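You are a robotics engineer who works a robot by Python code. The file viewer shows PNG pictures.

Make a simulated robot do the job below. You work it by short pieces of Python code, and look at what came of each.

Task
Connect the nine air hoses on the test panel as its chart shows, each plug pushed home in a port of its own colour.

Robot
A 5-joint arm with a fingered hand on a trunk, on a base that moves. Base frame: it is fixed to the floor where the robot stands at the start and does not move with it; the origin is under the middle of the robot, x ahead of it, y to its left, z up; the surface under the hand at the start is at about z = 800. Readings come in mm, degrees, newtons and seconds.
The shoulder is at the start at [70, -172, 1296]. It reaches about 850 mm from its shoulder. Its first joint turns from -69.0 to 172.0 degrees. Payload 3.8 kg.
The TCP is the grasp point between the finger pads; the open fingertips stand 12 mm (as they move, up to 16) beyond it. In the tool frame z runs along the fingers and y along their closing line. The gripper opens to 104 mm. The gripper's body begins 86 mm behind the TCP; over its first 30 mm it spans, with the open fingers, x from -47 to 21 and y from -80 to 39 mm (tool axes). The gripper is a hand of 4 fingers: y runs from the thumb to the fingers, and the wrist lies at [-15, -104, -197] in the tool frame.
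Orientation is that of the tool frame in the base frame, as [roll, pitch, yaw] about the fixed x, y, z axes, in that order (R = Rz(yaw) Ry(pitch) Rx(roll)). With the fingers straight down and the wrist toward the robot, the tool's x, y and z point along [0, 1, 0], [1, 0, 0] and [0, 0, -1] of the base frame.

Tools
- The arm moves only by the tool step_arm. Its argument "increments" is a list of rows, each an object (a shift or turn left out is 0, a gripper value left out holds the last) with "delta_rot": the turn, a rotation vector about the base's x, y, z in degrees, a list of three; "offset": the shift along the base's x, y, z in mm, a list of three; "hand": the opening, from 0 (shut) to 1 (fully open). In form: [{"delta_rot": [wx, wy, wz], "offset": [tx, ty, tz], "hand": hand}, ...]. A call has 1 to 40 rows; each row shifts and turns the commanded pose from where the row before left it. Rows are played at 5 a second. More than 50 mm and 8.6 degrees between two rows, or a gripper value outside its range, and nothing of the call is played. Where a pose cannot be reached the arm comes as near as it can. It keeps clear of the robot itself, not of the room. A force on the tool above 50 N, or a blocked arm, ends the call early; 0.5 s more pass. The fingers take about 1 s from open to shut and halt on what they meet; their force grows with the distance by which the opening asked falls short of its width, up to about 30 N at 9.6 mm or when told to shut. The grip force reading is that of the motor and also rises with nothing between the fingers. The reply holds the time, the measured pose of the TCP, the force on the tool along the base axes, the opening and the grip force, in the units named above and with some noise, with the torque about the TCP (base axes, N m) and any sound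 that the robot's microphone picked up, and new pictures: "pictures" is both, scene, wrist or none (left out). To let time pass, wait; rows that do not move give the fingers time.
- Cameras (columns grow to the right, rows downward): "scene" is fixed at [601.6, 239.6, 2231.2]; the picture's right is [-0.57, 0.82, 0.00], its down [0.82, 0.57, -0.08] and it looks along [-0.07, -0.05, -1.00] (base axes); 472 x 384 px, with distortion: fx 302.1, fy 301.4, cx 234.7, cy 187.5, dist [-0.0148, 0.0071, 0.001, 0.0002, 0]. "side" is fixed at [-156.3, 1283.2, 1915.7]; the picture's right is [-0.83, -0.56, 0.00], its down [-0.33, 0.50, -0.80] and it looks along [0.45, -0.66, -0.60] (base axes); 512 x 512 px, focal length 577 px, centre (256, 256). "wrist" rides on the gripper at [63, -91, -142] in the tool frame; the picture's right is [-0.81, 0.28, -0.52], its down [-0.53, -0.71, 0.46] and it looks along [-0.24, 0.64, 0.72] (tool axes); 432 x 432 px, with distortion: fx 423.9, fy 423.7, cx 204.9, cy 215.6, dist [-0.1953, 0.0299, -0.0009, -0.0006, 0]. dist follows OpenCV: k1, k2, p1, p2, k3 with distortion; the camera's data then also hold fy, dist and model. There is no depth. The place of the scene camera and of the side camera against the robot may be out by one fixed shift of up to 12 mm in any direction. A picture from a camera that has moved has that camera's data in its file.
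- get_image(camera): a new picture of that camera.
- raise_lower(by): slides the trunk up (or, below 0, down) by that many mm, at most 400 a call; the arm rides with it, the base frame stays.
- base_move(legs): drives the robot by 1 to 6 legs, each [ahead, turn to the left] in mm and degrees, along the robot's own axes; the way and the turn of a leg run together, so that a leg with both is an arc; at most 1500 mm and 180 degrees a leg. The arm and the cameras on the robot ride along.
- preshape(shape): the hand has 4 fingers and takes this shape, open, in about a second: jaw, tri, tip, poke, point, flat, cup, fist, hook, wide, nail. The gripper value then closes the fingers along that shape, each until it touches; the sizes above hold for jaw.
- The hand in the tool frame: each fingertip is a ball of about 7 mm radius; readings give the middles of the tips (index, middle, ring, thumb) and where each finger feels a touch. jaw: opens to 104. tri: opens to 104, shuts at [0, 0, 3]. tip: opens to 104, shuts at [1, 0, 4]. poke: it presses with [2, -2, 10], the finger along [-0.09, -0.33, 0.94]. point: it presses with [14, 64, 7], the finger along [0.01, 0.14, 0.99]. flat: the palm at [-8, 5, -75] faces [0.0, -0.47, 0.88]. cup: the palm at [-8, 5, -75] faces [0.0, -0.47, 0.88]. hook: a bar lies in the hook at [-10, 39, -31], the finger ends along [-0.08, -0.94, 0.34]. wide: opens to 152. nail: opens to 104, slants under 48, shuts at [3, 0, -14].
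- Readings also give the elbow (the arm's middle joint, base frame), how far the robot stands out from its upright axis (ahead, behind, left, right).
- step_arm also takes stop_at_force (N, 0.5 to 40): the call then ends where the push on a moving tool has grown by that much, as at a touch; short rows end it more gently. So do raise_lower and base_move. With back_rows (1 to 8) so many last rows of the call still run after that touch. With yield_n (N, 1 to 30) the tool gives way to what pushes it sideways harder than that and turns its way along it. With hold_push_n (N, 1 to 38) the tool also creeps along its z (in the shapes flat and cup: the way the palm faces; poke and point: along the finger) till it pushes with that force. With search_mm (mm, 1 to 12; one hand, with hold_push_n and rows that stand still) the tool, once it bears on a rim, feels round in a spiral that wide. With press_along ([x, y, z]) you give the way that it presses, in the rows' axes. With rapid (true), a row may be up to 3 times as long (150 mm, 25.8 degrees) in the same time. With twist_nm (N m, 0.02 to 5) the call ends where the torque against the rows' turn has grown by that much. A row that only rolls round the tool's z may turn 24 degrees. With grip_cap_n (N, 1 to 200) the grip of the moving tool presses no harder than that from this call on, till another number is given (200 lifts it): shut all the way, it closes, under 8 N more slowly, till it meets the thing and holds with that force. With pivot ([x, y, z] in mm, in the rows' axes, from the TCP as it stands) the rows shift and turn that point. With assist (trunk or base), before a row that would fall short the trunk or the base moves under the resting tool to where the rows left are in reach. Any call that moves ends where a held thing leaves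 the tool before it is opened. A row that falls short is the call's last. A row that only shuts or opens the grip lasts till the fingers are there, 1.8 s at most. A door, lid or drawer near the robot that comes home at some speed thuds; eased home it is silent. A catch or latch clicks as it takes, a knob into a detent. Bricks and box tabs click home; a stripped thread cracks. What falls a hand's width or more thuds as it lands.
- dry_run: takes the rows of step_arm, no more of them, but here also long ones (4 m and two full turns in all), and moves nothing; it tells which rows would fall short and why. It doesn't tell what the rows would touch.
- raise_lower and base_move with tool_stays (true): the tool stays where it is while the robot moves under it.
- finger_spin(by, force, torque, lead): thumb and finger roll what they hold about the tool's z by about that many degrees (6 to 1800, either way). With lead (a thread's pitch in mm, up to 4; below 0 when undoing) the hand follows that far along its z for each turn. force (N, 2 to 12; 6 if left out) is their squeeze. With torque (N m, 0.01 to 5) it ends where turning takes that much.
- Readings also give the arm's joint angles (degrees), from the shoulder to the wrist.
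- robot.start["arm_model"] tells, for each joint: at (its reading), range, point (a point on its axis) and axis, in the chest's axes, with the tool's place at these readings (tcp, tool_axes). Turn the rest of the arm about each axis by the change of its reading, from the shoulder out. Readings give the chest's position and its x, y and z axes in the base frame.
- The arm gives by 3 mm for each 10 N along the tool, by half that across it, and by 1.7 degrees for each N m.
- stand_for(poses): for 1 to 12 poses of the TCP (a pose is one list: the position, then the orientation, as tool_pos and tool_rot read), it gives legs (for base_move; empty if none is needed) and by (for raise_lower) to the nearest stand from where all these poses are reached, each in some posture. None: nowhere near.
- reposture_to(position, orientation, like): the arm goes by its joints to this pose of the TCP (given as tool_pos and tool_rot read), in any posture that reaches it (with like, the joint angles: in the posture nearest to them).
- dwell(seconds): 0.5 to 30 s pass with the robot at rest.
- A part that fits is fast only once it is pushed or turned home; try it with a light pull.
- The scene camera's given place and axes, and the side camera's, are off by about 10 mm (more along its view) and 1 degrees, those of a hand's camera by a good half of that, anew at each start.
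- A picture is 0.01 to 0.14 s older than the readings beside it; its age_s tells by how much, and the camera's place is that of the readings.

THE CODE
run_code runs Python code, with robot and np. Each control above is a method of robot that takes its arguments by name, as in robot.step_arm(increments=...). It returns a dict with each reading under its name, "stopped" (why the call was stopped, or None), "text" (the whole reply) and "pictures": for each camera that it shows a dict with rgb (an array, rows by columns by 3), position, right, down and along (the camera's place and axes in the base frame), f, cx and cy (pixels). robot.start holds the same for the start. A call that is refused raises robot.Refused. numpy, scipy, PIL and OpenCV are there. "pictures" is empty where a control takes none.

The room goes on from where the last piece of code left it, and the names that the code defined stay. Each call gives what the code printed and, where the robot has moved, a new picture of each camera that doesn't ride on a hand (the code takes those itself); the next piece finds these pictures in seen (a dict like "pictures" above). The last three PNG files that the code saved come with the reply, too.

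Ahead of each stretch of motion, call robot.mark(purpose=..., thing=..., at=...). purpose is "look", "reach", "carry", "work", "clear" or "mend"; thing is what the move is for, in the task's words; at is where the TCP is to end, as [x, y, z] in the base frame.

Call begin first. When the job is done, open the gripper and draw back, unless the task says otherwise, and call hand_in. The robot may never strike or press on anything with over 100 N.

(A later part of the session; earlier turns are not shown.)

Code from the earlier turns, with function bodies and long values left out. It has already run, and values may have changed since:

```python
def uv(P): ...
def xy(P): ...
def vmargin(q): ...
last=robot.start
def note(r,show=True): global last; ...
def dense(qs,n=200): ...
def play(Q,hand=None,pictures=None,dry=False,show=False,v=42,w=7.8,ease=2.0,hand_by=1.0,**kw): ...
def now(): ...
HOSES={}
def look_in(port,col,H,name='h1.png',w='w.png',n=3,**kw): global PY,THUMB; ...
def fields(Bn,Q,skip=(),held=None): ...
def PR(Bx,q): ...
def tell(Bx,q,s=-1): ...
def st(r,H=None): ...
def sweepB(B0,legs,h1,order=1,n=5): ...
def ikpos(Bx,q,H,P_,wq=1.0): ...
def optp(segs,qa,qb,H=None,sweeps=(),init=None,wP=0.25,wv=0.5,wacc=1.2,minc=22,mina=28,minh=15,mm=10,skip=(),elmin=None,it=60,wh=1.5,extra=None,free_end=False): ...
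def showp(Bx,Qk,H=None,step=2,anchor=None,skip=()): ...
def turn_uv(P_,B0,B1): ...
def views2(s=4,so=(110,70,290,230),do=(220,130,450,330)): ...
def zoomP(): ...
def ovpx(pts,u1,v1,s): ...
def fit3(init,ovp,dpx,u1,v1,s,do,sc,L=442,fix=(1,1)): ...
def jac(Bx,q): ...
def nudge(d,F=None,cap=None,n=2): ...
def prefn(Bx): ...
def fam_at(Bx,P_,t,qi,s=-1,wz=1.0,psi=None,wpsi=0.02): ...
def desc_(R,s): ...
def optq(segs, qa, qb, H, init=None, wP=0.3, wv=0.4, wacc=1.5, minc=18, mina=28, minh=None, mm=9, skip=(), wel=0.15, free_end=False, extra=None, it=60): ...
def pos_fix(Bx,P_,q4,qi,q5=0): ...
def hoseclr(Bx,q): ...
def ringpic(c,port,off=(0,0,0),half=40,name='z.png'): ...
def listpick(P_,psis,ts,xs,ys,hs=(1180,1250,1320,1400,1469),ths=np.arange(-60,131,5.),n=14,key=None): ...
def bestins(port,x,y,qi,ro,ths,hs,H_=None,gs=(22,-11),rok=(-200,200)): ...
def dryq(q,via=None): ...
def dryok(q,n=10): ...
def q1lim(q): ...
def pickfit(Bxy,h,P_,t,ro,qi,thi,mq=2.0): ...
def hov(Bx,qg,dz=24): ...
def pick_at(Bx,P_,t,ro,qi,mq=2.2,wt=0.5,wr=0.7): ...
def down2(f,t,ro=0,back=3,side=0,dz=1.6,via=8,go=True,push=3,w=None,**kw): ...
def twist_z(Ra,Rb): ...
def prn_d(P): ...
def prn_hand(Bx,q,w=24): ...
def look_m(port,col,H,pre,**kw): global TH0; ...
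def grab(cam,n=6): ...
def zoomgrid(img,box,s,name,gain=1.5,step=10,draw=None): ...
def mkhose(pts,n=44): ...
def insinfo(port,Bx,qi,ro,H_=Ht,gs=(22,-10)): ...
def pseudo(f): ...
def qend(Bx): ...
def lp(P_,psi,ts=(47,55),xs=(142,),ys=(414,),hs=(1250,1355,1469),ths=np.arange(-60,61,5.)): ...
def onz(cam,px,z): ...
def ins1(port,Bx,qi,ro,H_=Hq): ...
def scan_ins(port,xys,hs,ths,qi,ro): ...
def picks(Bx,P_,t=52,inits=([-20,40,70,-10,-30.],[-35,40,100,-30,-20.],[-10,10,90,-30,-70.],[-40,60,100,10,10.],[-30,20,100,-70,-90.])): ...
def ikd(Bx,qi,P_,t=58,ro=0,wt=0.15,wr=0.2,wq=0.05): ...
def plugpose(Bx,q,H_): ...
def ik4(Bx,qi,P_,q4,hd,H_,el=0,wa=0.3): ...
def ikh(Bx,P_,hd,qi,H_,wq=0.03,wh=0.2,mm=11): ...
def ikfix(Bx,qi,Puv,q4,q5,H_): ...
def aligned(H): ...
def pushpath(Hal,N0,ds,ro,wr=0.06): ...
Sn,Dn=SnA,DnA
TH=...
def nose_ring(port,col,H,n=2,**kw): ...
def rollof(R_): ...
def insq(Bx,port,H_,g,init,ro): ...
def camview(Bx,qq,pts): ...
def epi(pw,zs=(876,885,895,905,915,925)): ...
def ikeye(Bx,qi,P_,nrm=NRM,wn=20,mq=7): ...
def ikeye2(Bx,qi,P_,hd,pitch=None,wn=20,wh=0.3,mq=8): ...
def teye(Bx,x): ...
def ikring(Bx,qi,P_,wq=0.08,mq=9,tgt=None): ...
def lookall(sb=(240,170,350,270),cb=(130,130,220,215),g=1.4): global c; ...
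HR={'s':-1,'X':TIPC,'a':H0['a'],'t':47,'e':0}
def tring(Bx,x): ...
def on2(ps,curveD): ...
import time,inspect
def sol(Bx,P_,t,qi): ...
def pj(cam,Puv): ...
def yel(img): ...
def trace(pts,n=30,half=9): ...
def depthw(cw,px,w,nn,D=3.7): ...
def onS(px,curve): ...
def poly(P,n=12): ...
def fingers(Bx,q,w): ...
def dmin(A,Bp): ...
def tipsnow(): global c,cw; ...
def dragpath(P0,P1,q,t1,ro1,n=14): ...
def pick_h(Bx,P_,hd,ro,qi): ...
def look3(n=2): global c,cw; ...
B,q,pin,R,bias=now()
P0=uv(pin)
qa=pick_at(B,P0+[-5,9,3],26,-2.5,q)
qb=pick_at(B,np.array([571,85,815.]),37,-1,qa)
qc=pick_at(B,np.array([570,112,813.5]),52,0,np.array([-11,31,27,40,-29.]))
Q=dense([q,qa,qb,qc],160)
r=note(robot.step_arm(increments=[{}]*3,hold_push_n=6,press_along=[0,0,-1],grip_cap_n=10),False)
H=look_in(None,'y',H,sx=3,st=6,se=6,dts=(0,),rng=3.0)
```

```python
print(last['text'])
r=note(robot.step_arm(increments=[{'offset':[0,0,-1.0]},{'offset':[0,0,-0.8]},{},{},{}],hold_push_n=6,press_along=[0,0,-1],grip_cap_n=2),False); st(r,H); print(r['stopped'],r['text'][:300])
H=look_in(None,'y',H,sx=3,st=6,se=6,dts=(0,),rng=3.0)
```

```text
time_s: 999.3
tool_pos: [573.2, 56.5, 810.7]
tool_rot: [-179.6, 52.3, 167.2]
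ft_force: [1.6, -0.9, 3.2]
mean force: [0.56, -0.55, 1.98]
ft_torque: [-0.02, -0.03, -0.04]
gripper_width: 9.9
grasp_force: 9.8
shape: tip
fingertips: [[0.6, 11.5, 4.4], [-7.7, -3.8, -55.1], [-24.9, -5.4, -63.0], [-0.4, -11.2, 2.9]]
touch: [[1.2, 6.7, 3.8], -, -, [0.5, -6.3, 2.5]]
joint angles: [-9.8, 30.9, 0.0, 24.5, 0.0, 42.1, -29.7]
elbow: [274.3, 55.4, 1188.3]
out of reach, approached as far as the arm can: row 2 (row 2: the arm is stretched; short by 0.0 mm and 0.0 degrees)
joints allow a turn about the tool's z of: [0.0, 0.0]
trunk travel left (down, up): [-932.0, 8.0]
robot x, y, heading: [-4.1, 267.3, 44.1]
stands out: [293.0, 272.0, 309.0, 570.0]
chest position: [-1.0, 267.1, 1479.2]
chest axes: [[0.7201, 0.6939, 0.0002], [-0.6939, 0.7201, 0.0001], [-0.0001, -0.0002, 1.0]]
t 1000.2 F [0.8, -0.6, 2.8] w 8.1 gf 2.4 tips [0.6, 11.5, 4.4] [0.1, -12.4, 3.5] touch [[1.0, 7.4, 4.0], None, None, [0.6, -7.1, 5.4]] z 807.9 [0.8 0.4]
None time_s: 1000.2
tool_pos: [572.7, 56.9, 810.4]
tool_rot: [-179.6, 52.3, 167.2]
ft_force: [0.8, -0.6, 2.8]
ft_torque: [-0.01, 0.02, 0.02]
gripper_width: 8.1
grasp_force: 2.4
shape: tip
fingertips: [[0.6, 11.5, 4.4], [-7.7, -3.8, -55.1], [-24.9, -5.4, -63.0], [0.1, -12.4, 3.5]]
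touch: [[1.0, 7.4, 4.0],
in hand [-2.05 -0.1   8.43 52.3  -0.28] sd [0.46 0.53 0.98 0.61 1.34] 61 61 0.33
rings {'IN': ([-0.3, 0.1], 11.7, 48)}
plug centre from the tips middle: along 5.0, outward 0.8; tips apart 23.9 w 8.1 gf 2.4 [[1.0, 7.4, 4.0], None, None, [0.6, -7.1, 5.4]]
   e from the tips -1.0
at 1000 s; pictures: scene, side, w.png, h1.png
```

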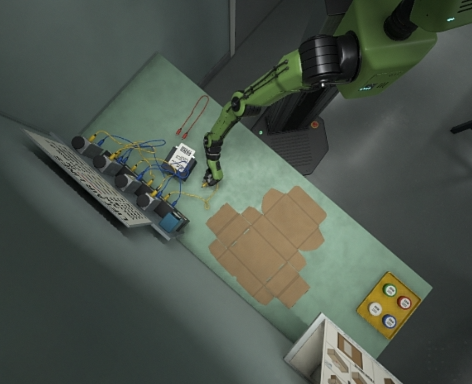

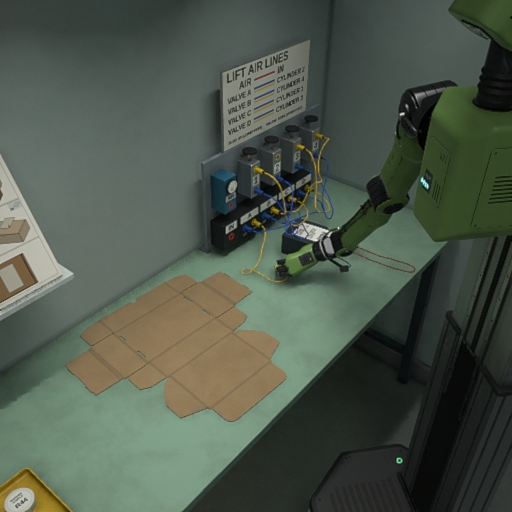

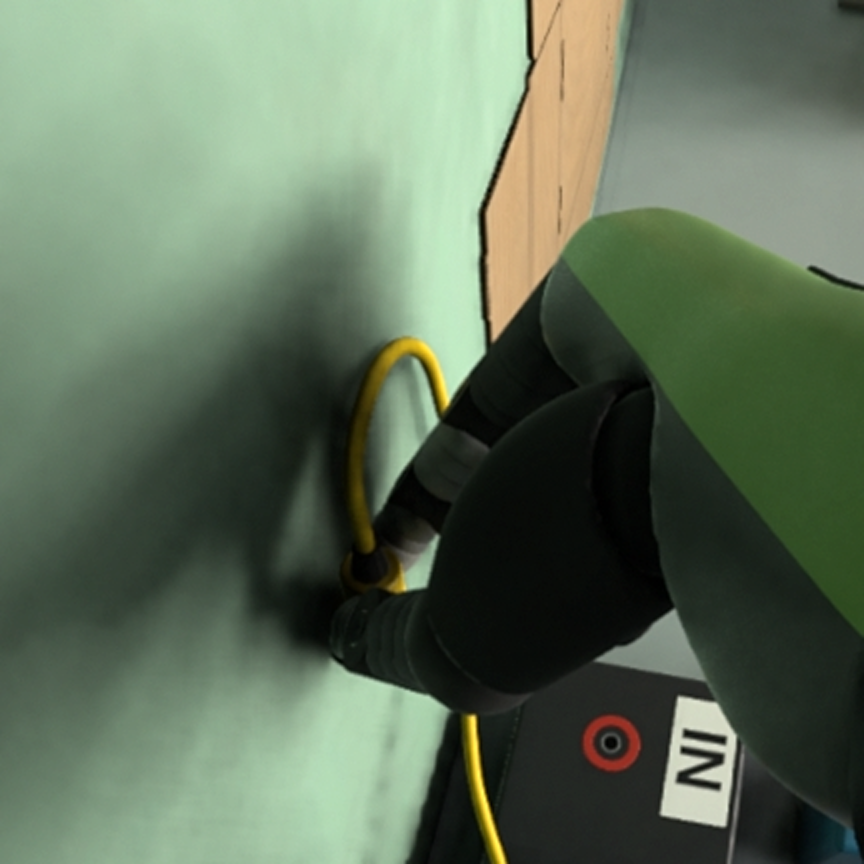

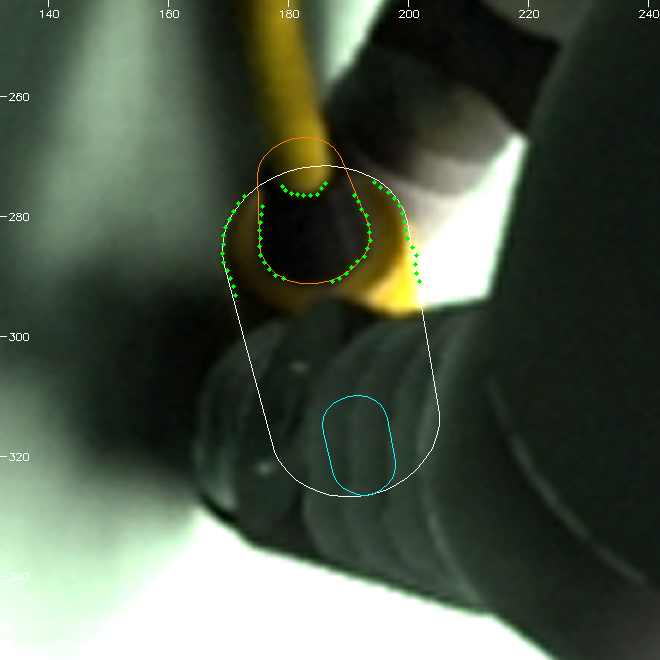

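```python
B,q,pin,R,bias=now(); d=desc_(R,-1)
qd=pick_at(B,uv(pin)+[0.5,0,-1.3],d[1],d[2],q)
r=play(dense([q,qd],20),v=3,grip_cap_n=2); st(r,H)
r=note(robot.step_arm(increments=[{},{}],grip_cap_n=13),False); st(r,H)
H=look_in(None,'y',H,sx=3,st=6,se=6,dts=(0,),rng=3.0)
```

```text
t 1001.1 F [-1.7, 0.1, 8.5] w 8.7 gf 1.9 tips [0.6, 11.5, 4.4] [0.1, -12.4, 3.5] touch [[2.8, 12.5, 9.3], None, None, [0.0, -7.1, 4.4]] z 807.5 [2.6 0.4]
t 1002.0 F [-0.3, -0.2, 9.4] w 9.3 gf 13.8 tips [0.6, 11.5, 4.4] [-0.1, -9.4, 2.1] touch [[1.7, 9.4, 6.9], None, None, [-0.1, -5.9, 2.9]] z 807.4 [1.4 1.4]
in hand [-2.13  1.14  8.63 52.99  0.45] sd [0.43 0.55 0.95 0.58 1.28] 50 51 0.32
rings {'IN': ([-0.5, -0.4], 11.71, 48)}
plug centre from the tips middle: along 5.7, outward 1.3; tips apart 21.0 w 9.3 gf 13.8 [[1.7, 9.4, 6.9], None, None, [-0.1, -5.9, 2.9]]
   e from the tips -3.9
at 1002 s; pictures: scene, side, w.png, h1.png
```

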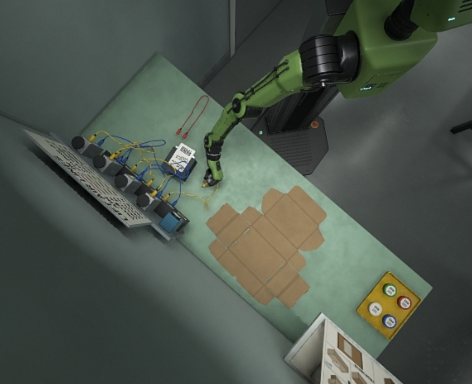

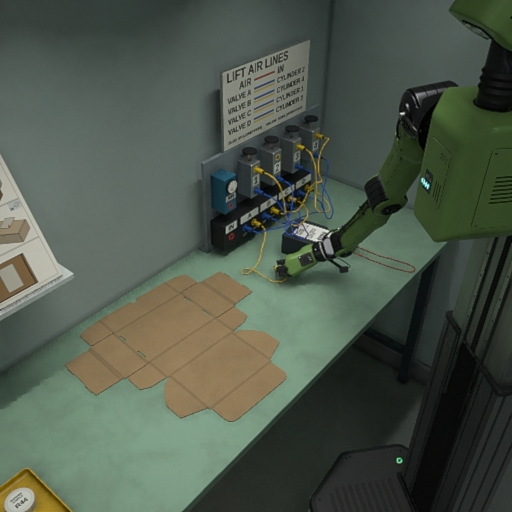

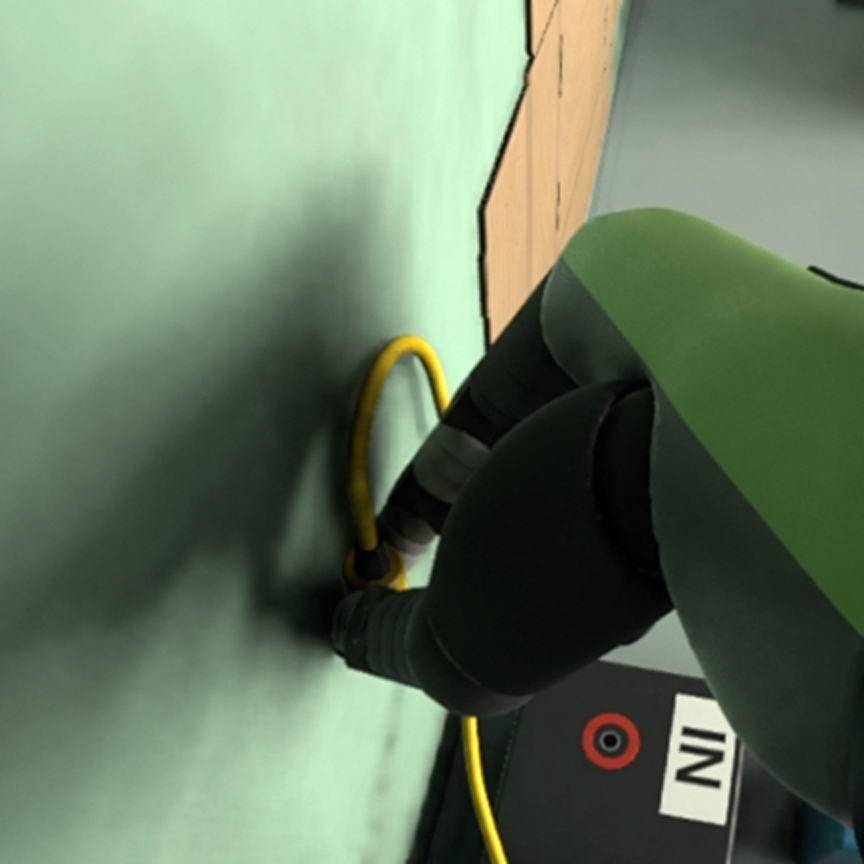

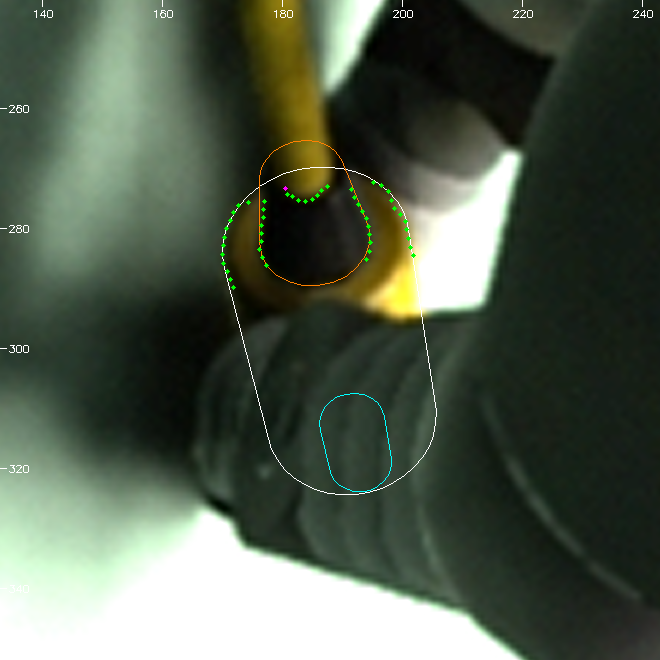

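```python
B,q,pin,R,bias=now()
qG=insq(B,'2y',H,26,np.array([-29,65,19,64,1.]),-15); print(qG[0].round(1),qG[1:],tell(B,qG[0]))
qi=q.copy(); W=[q]
for P_,t,ro in [((570,114,850),52,0),((572,110,930),52,0),((580,85,1010),52,-3),((598,35,1075),52,-6),((630,-30,1090),52,-8),((665,-75,1075),52,-6)]:
    qi=pick_at(B,np.array(P_,float),t,ro,qi); W.append(qi); print(tell(B,qi),'vm %.0f'%vmargin(qi[None])[0],hoseclr(B,qi))
print({k:(uv(h[0]).round(0),uv(h[len(h)//2]).round(0),uv(h[-1]).round(0)) for k,h in HOSES.items()})
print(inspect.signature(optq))
```

```text
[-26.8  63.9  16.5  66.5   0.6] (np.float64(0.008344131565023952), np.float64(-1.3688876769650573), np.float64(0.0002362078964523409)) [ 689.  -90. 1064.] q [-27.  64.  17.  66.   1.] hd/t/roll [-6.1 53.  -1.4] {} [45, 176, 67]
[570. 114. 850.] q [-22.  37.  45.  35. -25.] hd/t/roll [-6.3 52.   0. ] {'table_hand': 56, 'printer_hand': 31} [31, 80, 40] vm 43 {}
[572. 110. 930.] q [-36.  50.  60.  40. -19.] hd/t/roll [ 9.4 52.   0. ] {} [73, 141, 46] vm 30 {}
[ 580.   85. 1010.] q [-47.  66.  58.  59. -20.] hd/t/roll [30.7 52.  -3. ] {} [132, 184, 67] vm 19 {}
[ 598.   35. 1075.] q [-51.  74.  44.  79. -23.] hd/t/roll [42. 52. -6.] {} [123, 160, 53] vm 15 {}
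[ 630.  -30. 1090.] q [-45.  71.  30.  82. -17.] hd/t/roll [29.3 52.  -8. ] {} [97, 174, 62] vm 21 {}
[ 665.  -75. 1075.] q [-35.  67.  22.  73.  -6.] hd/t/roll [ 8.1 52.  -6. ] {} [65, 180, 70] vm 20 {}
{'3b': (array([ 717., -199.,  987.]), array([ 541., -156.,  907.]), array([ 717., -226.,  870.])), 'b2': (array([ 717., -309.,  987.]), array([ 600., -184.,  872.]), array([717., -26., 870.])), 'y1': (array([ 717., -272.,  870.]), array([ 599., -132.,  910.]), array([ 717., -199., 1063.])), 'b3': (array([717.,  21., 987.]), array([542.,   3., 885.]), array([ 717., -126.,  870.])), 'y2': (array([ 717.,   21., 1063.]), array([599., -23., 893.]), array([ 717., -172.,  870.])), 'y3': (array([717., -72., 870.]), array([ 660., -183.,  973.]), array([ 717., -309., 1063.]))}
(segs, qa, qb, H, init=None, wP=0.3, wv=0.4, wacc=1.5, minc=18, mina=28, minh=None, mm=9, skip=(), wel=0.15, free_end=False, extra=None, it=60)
at 1002 s; pictures: none, as the robot has not moved
```

```python
WP=np.array([uv(pin),(570,114,850),(574,110,930),(586,85,1010),(606,35,1072),(636,-30,1088),(668,-76,1074),uv(PR(B,qG[0])[0])])
sl=np.r_[0,np.cumsum(np.linalg.norm(np.diff(WP,axis=0),axis=1))]; sl/=sl[-1]
def mk(q4s,q5s):
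    qi=q.copy(); W=[q]
    for P_,a4,a5 in zip(WP[1:-1],q4s,q5s):
        qi=ikfix(B,qi if qi[2]>35 else np.r_[qi[:2],40,0,0],P_,a4,a5,HR); W.append(qi)
    return W+[qG[0]]
for nm,W in (('lin',mk(q[3]+(qG[0][3]-q[3])*sl[1:-1],q[4]+(qG[0][4]-q[4])*sl[1:-1])),('b',mk([38,40,50,62,68,68],[-28,-26,-22,-17,-11,-4]))):
    print(nm)
    for qi in W: print(tell(B,qi),'vm %.0f'%vmargin(qi[None])[0],hoseclr(B,qi))
```

```text
lin
[567. 112. 807.] q [ -8.  31.  22.  43. -30.] hd/t/roll [-13.5  52.5  -0.1] {'table_hand': 13, 'printer_hand': 31, 'label_hand': 52} [-1, 63, 58] vm 20 {}
[571. 114. 851.] q [-18.  35.  36.  45. -27.] hd/t/roll [-5.3 55.1  3.4] {'table_hand': 57, 'printer_hand': 25, 'label_hand': 54} [25, 70, 37] vm 34 {}
[575. 110. 931.] q [-32.  47.  52.  50. -22.] hd/t/roll [ 9.9 56.2  4.2] {} [65, 124, 42] vm 34 {}
[ 586.   85. 1011.] q [-50.  70.  61.  54. -16.] hd/t/roll [30.8 46.6 -5.3] {} [132, 174, 64] vm 16 {}
[ 619.   38. 1048.] q [-68.  91.  56.  58. -10.] hd/t/roll [ 47.6  27.  -16.1] {} [101, 139, 22] vm -2 {}
[ 647.  -31. 1072.] q [-71.  91.  45.  62.  -5.] hd/t/roll [ 42.4  22.1 -21.2] {} [79, 153, 42] vm -5 {}
[ 669.  -76. 1074.] q [-45.  73.  31.  65.  -1.] hd/t/roll [ 10.7  43.8 -11.7] {} [61, 171, 70] vm 21 {}
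[ 689.  -90. 1064.] q [-27.  64.  17.  66.   1.] hd/t/roll [-6.1 53.  -1.4] {} [45, 176, 67] vm 15 {}
b
[567. 112. 807.] q [ -8.  31.  22.  43. -30.] hd/t/roll [-13.5  52.5  -0.1] {'table_hand': 13, 'printer_hand': 31, 'label_hand': 52} [-1, 63, 58] vm 20 {}
[571. 114. 851.] q [-21.  36.  43.  38. -28.] hd/t/roll [-4.9 54.2 -0.5] {'table_hand': 55, 'printer_hand': 30, 'label_hand': 57} [30, 77, 39] vm 41 {}
[574. 110. 931.] q [-36.  50.  60.  40. -26.] hd/t/roll [12.1 55.9 -4. ] {} [75, 139, 46] vm 30 {}
[ 586.   86. 1010.] q [-54.  74.  65.  50. -22.] hd/t/roll [ 37.4  46.  -12.3] {} [130, 172, 64] vm 12 {}
[ 616.   38. 1054.] q [-68.  91.  54.  62. -17.] hd/t/roll [ 52.8  29.9 -16.4] {} [104, 141, 28] vm -2 {}
[ 640.  -30. 1082.] q [-71.  91.  42.  68. -11.] hd/t/roll [ 47.7  24.  -19.6] {} [85, 157, 53] vm -5 {}
[ 669.  -76. 1075.] q [-41.  70.  27.  68.  -4.] hd/t/roll [ 9.6 47.8 -9.6] {} [61, 174, 70] vm 25 {}
[ 689.  -90. 1064.] q [-27.  64.  17.  66.   1.] hd/t/roll [-6.1 53.  -1.4] {} [45, 176, 67] vm 15 {}
at 1002 s; pictures: none, as the robot has not moved
```

```python
def way(pts):
    qi=q.copy(); W=[q]
    for P_,t,ro in pts:
        qi=pick_at(B,np.array(P_,float),t,ro,qi if qi[2]>30 else np.r_[qi[:2],40,qi[3:]]); W.append(qi)
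    return W+[qG[0]]
WA=way([((572,114,850),53,0),((590,112,930),54,0),((622,95,1015),54,-2),((642,45,1078),53,-5),((655,-25,1088),53,-5),((674,-72,1074),53,-3)])
for qi in WA: print(tell(B,qi),'vm %.0f'%vmargin(qi[None])[0],hoseclr(B,qi))
Q=dense(WA,300)
print('min vm',vmargin(Q).min(),[round(float(np.min(v))) for v in fields(np.tile(B,(len(Q),1)),Q)[:3]])
print([ (i,hoseclr(B,Q[i])) for i in range(0,300,10) if hoseclr(B,Q[i])])
print(np.round([desc_(PR(B,qq)[1],-1) for qq in Q[::20]],0).T)
r=play(Q,v=24,dry=True)
```

```text
[567. 112. 807.] q [ -8.  31.  22.  43. -30.] hd/t/roll [-13.5  52.5  -0.1] {'table_hand': 13, 'printer_hand': 31, 'label_hand': 52} [-1, 63, 58] vm 20 {}
[572. 114. 850.] q [-21.  37.  44.  37. -26.] hd/t/roll [-6. 53. -0.] {'table_hand': 55, 'printer_hand': 30, 'label_hand': 58} [30, 77, 38] vm 42 {}
[590. 112. 930.] q [-33.  49.  57.  40. -20.] hd/t/roll [ 7.4 54.   0. ] {} [72, 135, 42] vm 33 {}
[ 622.   95. 1015.] q [-40.  65.  55.  55. -16.] hd/t/roll [23. 54. -2.] {} [98, 167, 47] vm 26 {}
[ 642.   45. 1078.] q [-44.  73.  43.  73. -15.] hd/t/roll [31.8 53.  -5. ] {} [81, 146, 26] vm 22 {}
[ 655.  -25. 1088.] q [-39.  70.  29.  78. -11.] hd/t/roll [21. 53. -5.] {} [75, 166, 42] vm 27 {}
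[ 674.  -72. 1074.] q [-32.  66.  20.  72.  -4.] hd/t/roll [ 4.1 53.  -3. ] {} [57, 176, 66] vm 18 {}
[ 689.  -90. 1064.] q [-27.  64.  17.  66.   1.] hd/t/roll [-6.1 53.  -1.4] {} [45, 176, 67] vm 15 {}
min vm 14.519587964738509 [-1, 63, 25]
[]
[[-14. -11.  -9.  -5.  -0.   5.   9.  15.  22.  28.  32.  29.  22.  13.   3.]
 [ 53.  52.  53.  53.  54.  54.  54.  54.  54.  54.  53.  53.  53.  53.  53.]
 [ -0.  -0.  -0.   0.   1.   1.  -1.  -2.  -2.  -3.  -4.  -5.  -5.  -4.  -3.]]
22 rows; every row is in reach
at 1002 s; pictures: scene, side
```

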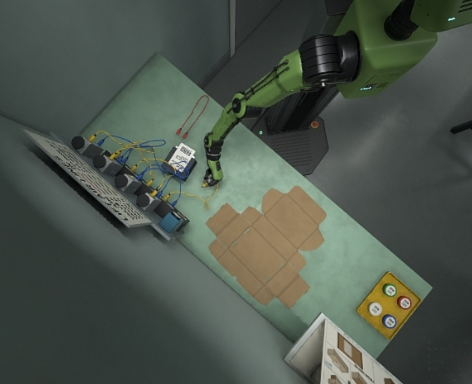

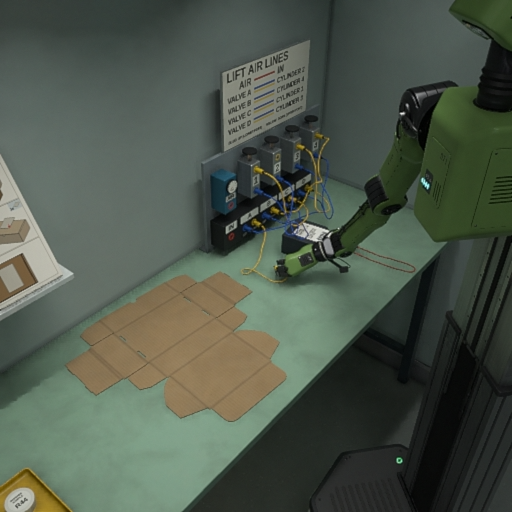

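```python
zs=np.array([PR(B,qq)[0][2] for qq in Q]); i1=int(np.argmax(zs>945))
robot.mark(purpose='carry',thing=TH,at=[round(float(x)) for x in PR(B,qG[0])[0]])
r=play(Q[:i1+1],v=22,grip_cap_n=14); st(r,H)
H=look_in(None,'y',H,sx=3,st=8,se=6,dts=(0,),rng=3.0,n=2)
Dn['rgb']=robot.get_image(camera='side')['pictures']['side']['rgb'].astype(float)
zoomgrid(Dn['rgb'],(230,170,330,290),8,'sd.png',gain=1.6,step=10)
```

```text
t 1004.4 F [0.5, 0.6, -0.1] w 6.1 gf 6.4 tips [1.6, 12.0, 4.5] [1.6, -11.1, 3.4] touch [[1.0, 8.1, 4.5], None, None, [2.0, -5.7, 4.3]] z 944.9 [0.2 0.9]
in hand [-1.73  0.79  9.98 51.25 -4.71] sd [0.43 0.53 0.94 0.78 1.09] 50 50 0.25
rings {'IN': ([-0.3, 0.8], 11.82, 48), 'AIR': ([-0.4, 0.6], 11.59, 33)}
plug centre from the tips middle: along 6.7, outward 1.2; tips apart 23.1 w 6.1 gf 6.4 [[1.0, 8.1, 4.5], None, None, [2.0, -5.7, 4.3]]
   e from the tips -2.1
at 1004 s; pictures: scene, side, w.png, h1.png, sd.png
```

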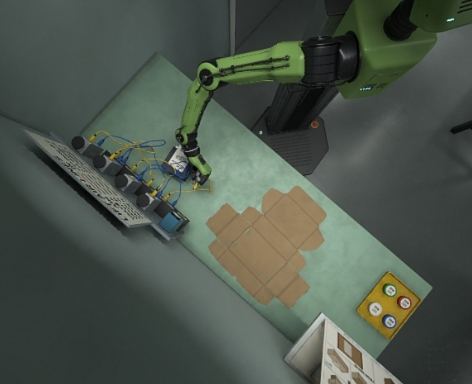

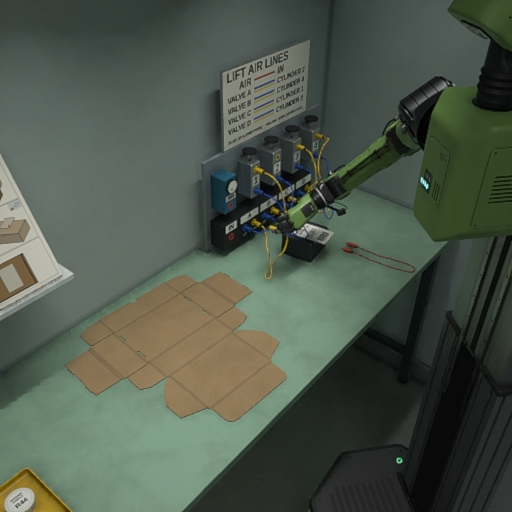

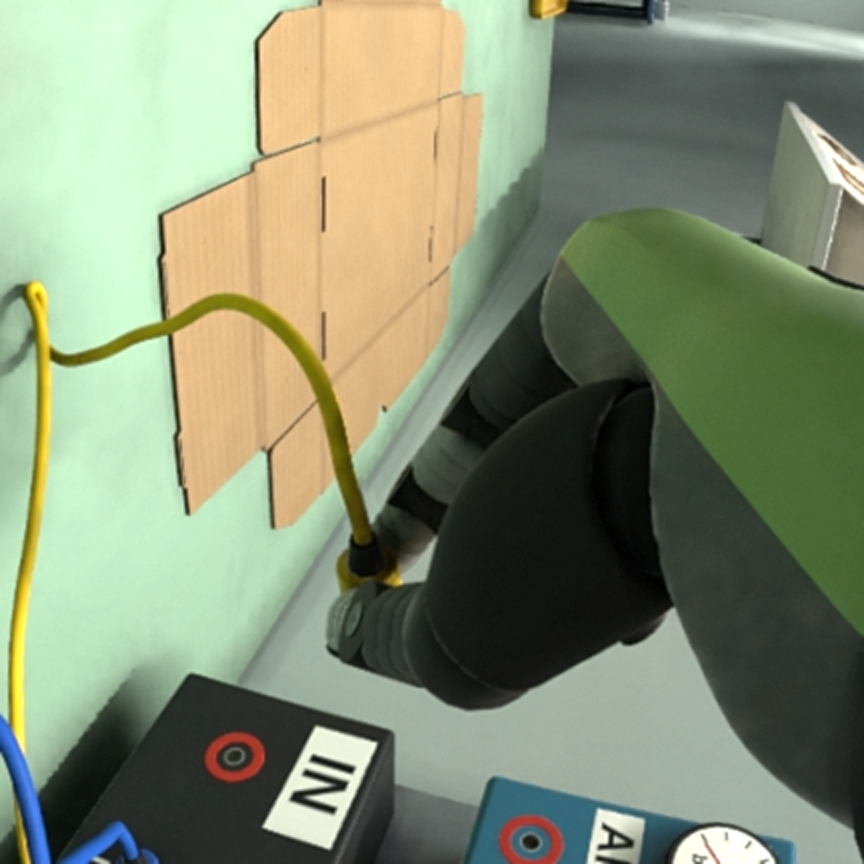

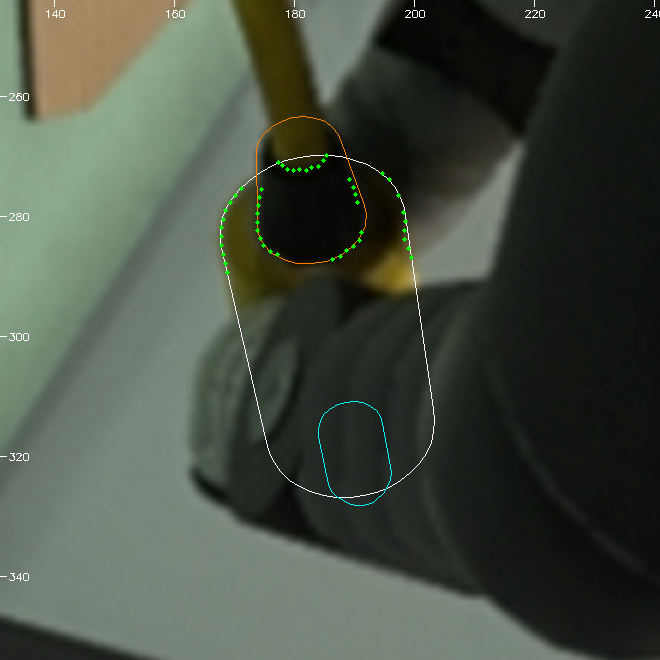

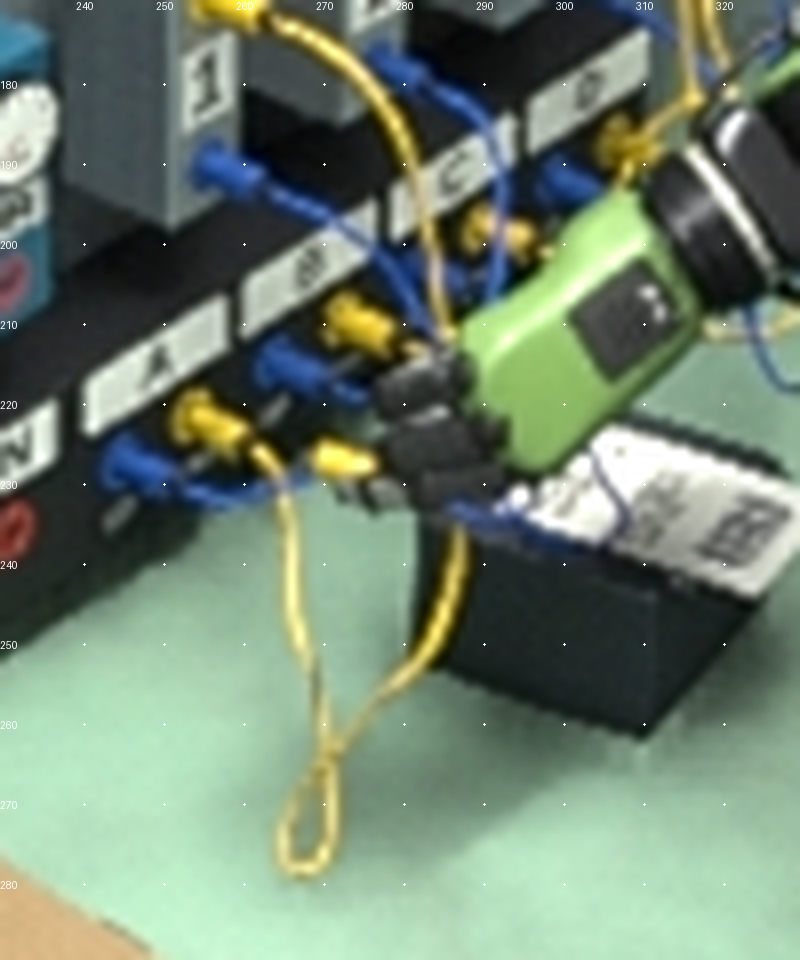

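```python
B,q,pin,R,bias=now()
Ps=np.array([uv(PR(B,qq)[0]) for qq in Q]); i2=int(np.argmax(Ps[:,1]<50)); print(Ps[i2].round(0))
Q2=Q[i1:i2+1]+(q-Q[i1])*np.linspace(1,0,i2+1-i1)[:,None]
r=play(Q2,v=24,grip_cap_n=14); st(r,H)
H=look_in(None,'y',H,sx=3,st=8,se=6,dts=(0,),rng=3.0,n=2)
Dn['rgb']=robot.get_image(camera='side')['pictures']['side']['rgb'].astype(float)
zoomgrid(Dn['rgb'],(220,140,340,280),7,'sd.png',gain=1.6,step=10)
```

```text
[ 643.   49. 1077.]
t 1006.8 F [-0.7, 0.1, 0.8] w 6.9 gf 6.5 tips [1.2, 10.7, 4.3] [1.6, -11.1, 3.4] touch [[1.8, 6.7, 3.6], None, None, [0.5, -7.3, 4.3]] z 1075.8 [-0.1  1. ]
in hand [-1.83 -0.13  9.74 50.04 -3.37] sd [0.45 0.55 1.   0.66 1.26] 36 37 0.21
rings {'AIR': ([-0.2, 1.9], 12.24, 35)}
plug centre from the tips middle: along 6.6, outward 1.3; tips apart 21.8 w 6.9 gf 6.5 [[1.8, 6.7, 3.6], None, None, [0.5, -7.3, 4.3]]
   e from the tips -2.5
at 1007 s; pictures: scene, side, w.png, h1.png, sd.png
```

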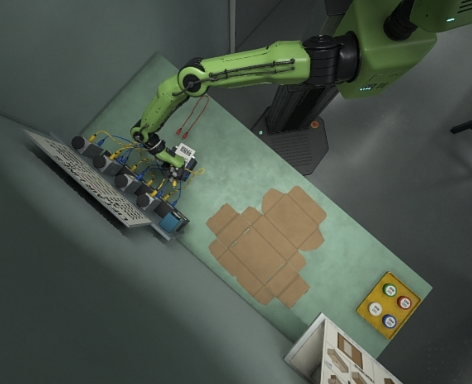

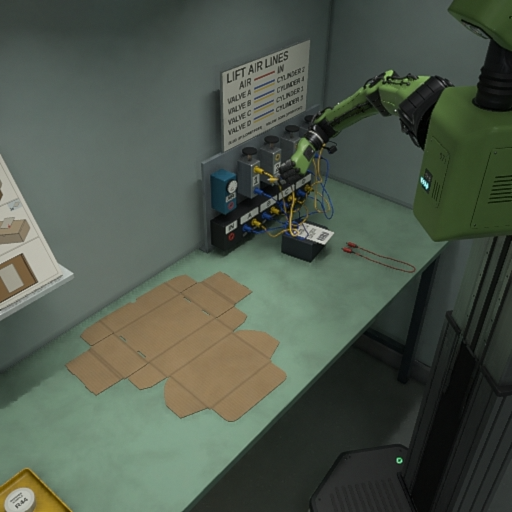

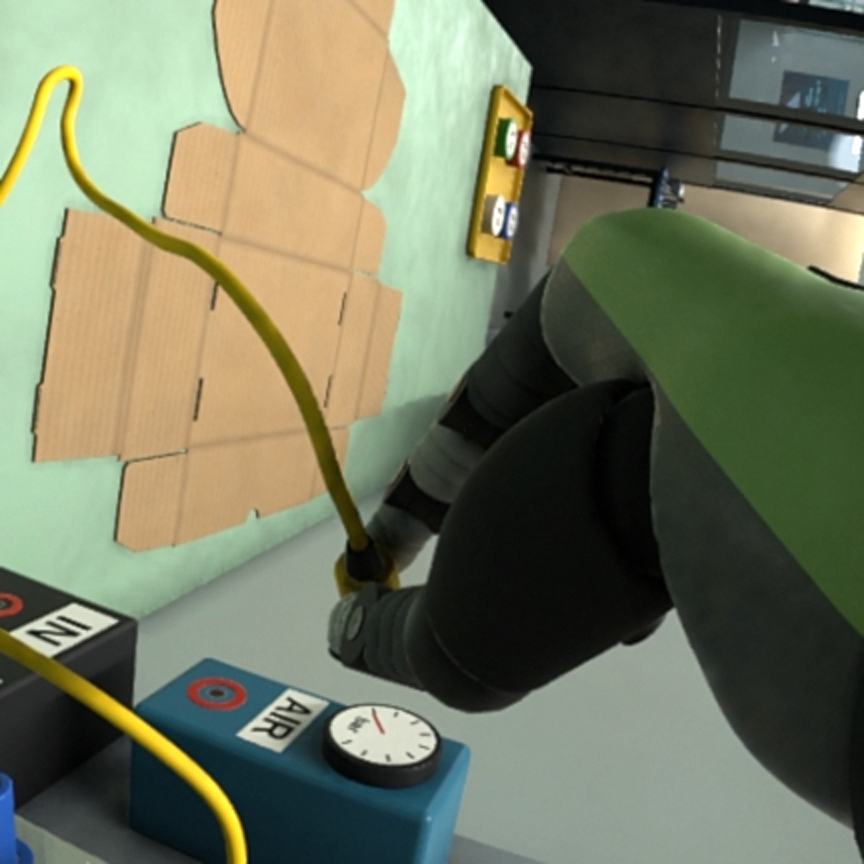

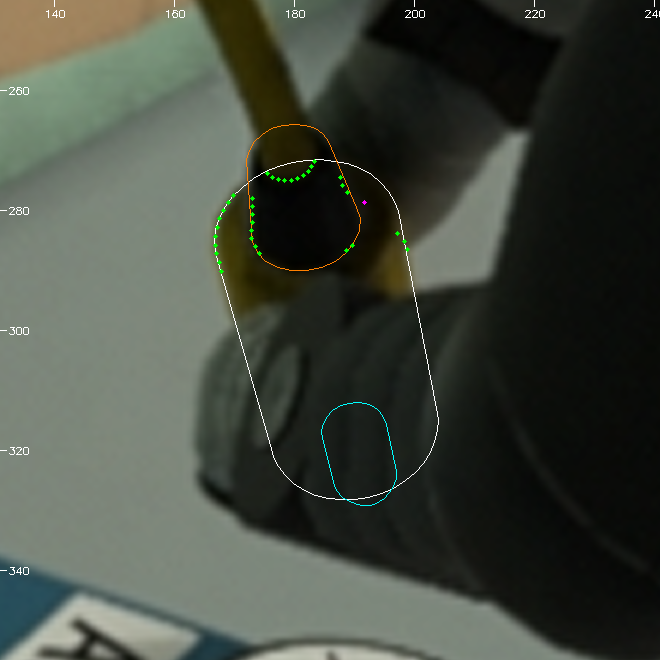

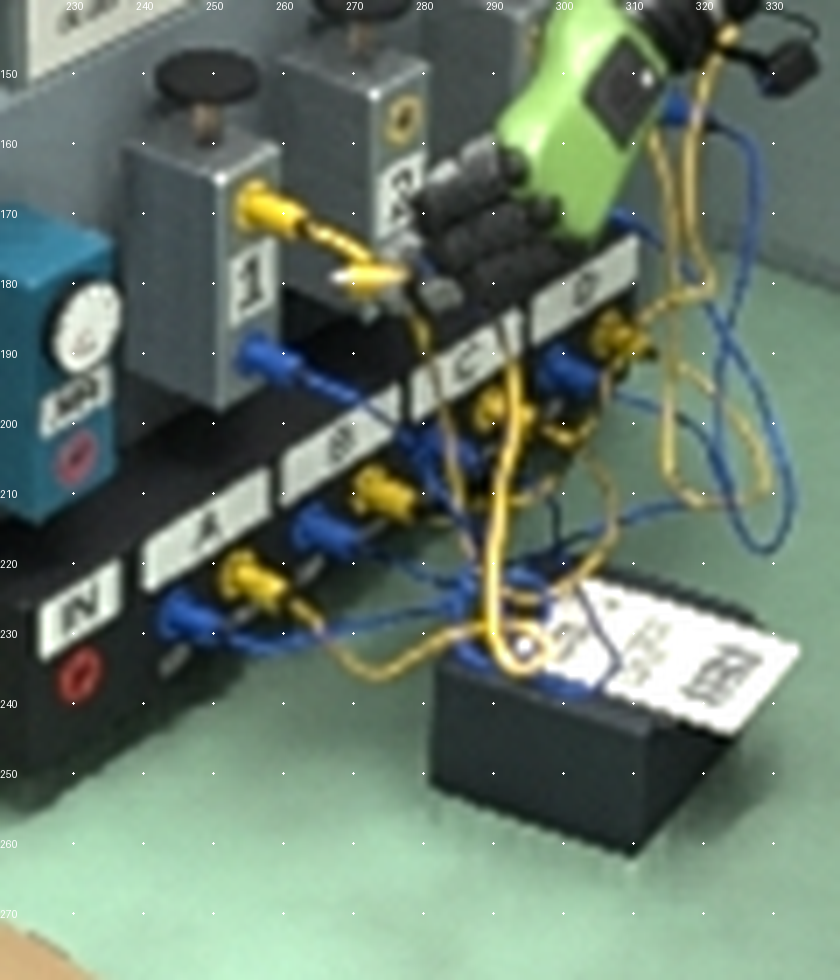

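```python
B,q,pin,R,bias=now()
qG=insq(B,'2y',H,26,np.array([-29,65,19,64,1.]),-15); print(qG[1:],tell(B,qG[0]))
for g in (13,6,0,-8): 
    o=insq(B,'2y',H,g,qG[0],-15); print(g,o[0].round(0),np.round(o[1:],1),'vm %.0f'%vmargin(o[0][None])[0])
qa=pick_at(B,np.array([654,-22,1087.]),51,-6,WA[5]); qb=pick_at(B,np.array([672,-72,1073.]),50.5,-5,WA[6])
Q3=dense([q,qa,qb,qG[0]],160)
print('min vm',vmargin(Q3).min(),[round(float(np.min(v))) for v in fields(np.tile(B,(len(Q3),1)),Q3)[:3]])
r=play(Q3,v=22,grip_cap_n=14); st(r,H)
H=look_in('2y','y',H,sx=2,st=5,se=5,dts=(0,),rng=2.8,n=2)
Dn['rgb']=robot.get_image(camera='side')['pictures']['side']['rgb'].astype(float)
zoomgrid(Dn['rgb'],(230,120,350,260),7,'sd.png',gain=1.6,step=10)
```

```text
(np.float64(0.0028783919638196045), np.float64(-6.631263955014228), np.float64(3.311730053676093e-05)) [ 689.  -89. 1065.] q [-34.  67.  24.  62.   1.] hd/t/roll [-2.2 49.7 -6.6] {} [44, 170, 67]
13 [-37.  69.  28.  55.   0.] [  0.  -11.7   0. ] vm 26
6 [-39.  71.  31.  51.   0.] [  0.  -14.9   0. ] vm 27
0 [-41.  72.  34.  47.  -0.] [  0. -18.   0.] vm 25
-8 [-44.  74.  38.  40.  -0.] [  0.  -23.1   0. ] vm 22
min vm 21.009080105949035 [44, 144, 24]
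t 1009.2 F [0.1, 0.3, -0.7] w 6.9 gf 6.3 tips [2.2, 11.8, 4.1] [1.6, -11.1, 3.4] touch [[2.0, 7.7, 4.9], None, None, [2.2, -7.4, 4.3]] z 1065.0 [0.7 0.2]
in hand [-1.27  0.15  9.69 51.22 -1.82] sd [0.38 0.52 0.89 0.63 1.01] 43 43 0.23
rings {'2y': ([-1.1, 0.6], 11.52, 32)}
plug centre from the tips middle: along 6.6, outward 1.2; tips apart 22.9 w 6.9 gf 6.3 [[2.0, 7.7, 4.9], None, None, [2.2, -7.4, 4.3]]
   e from the tips -0.4
nose-port uv [-27.4  -0.7  -0.8] axis off deg [ 1.4 -1.2]
at 1009 s; pictures: scene, side, w.png, h1.png, sd.png
```

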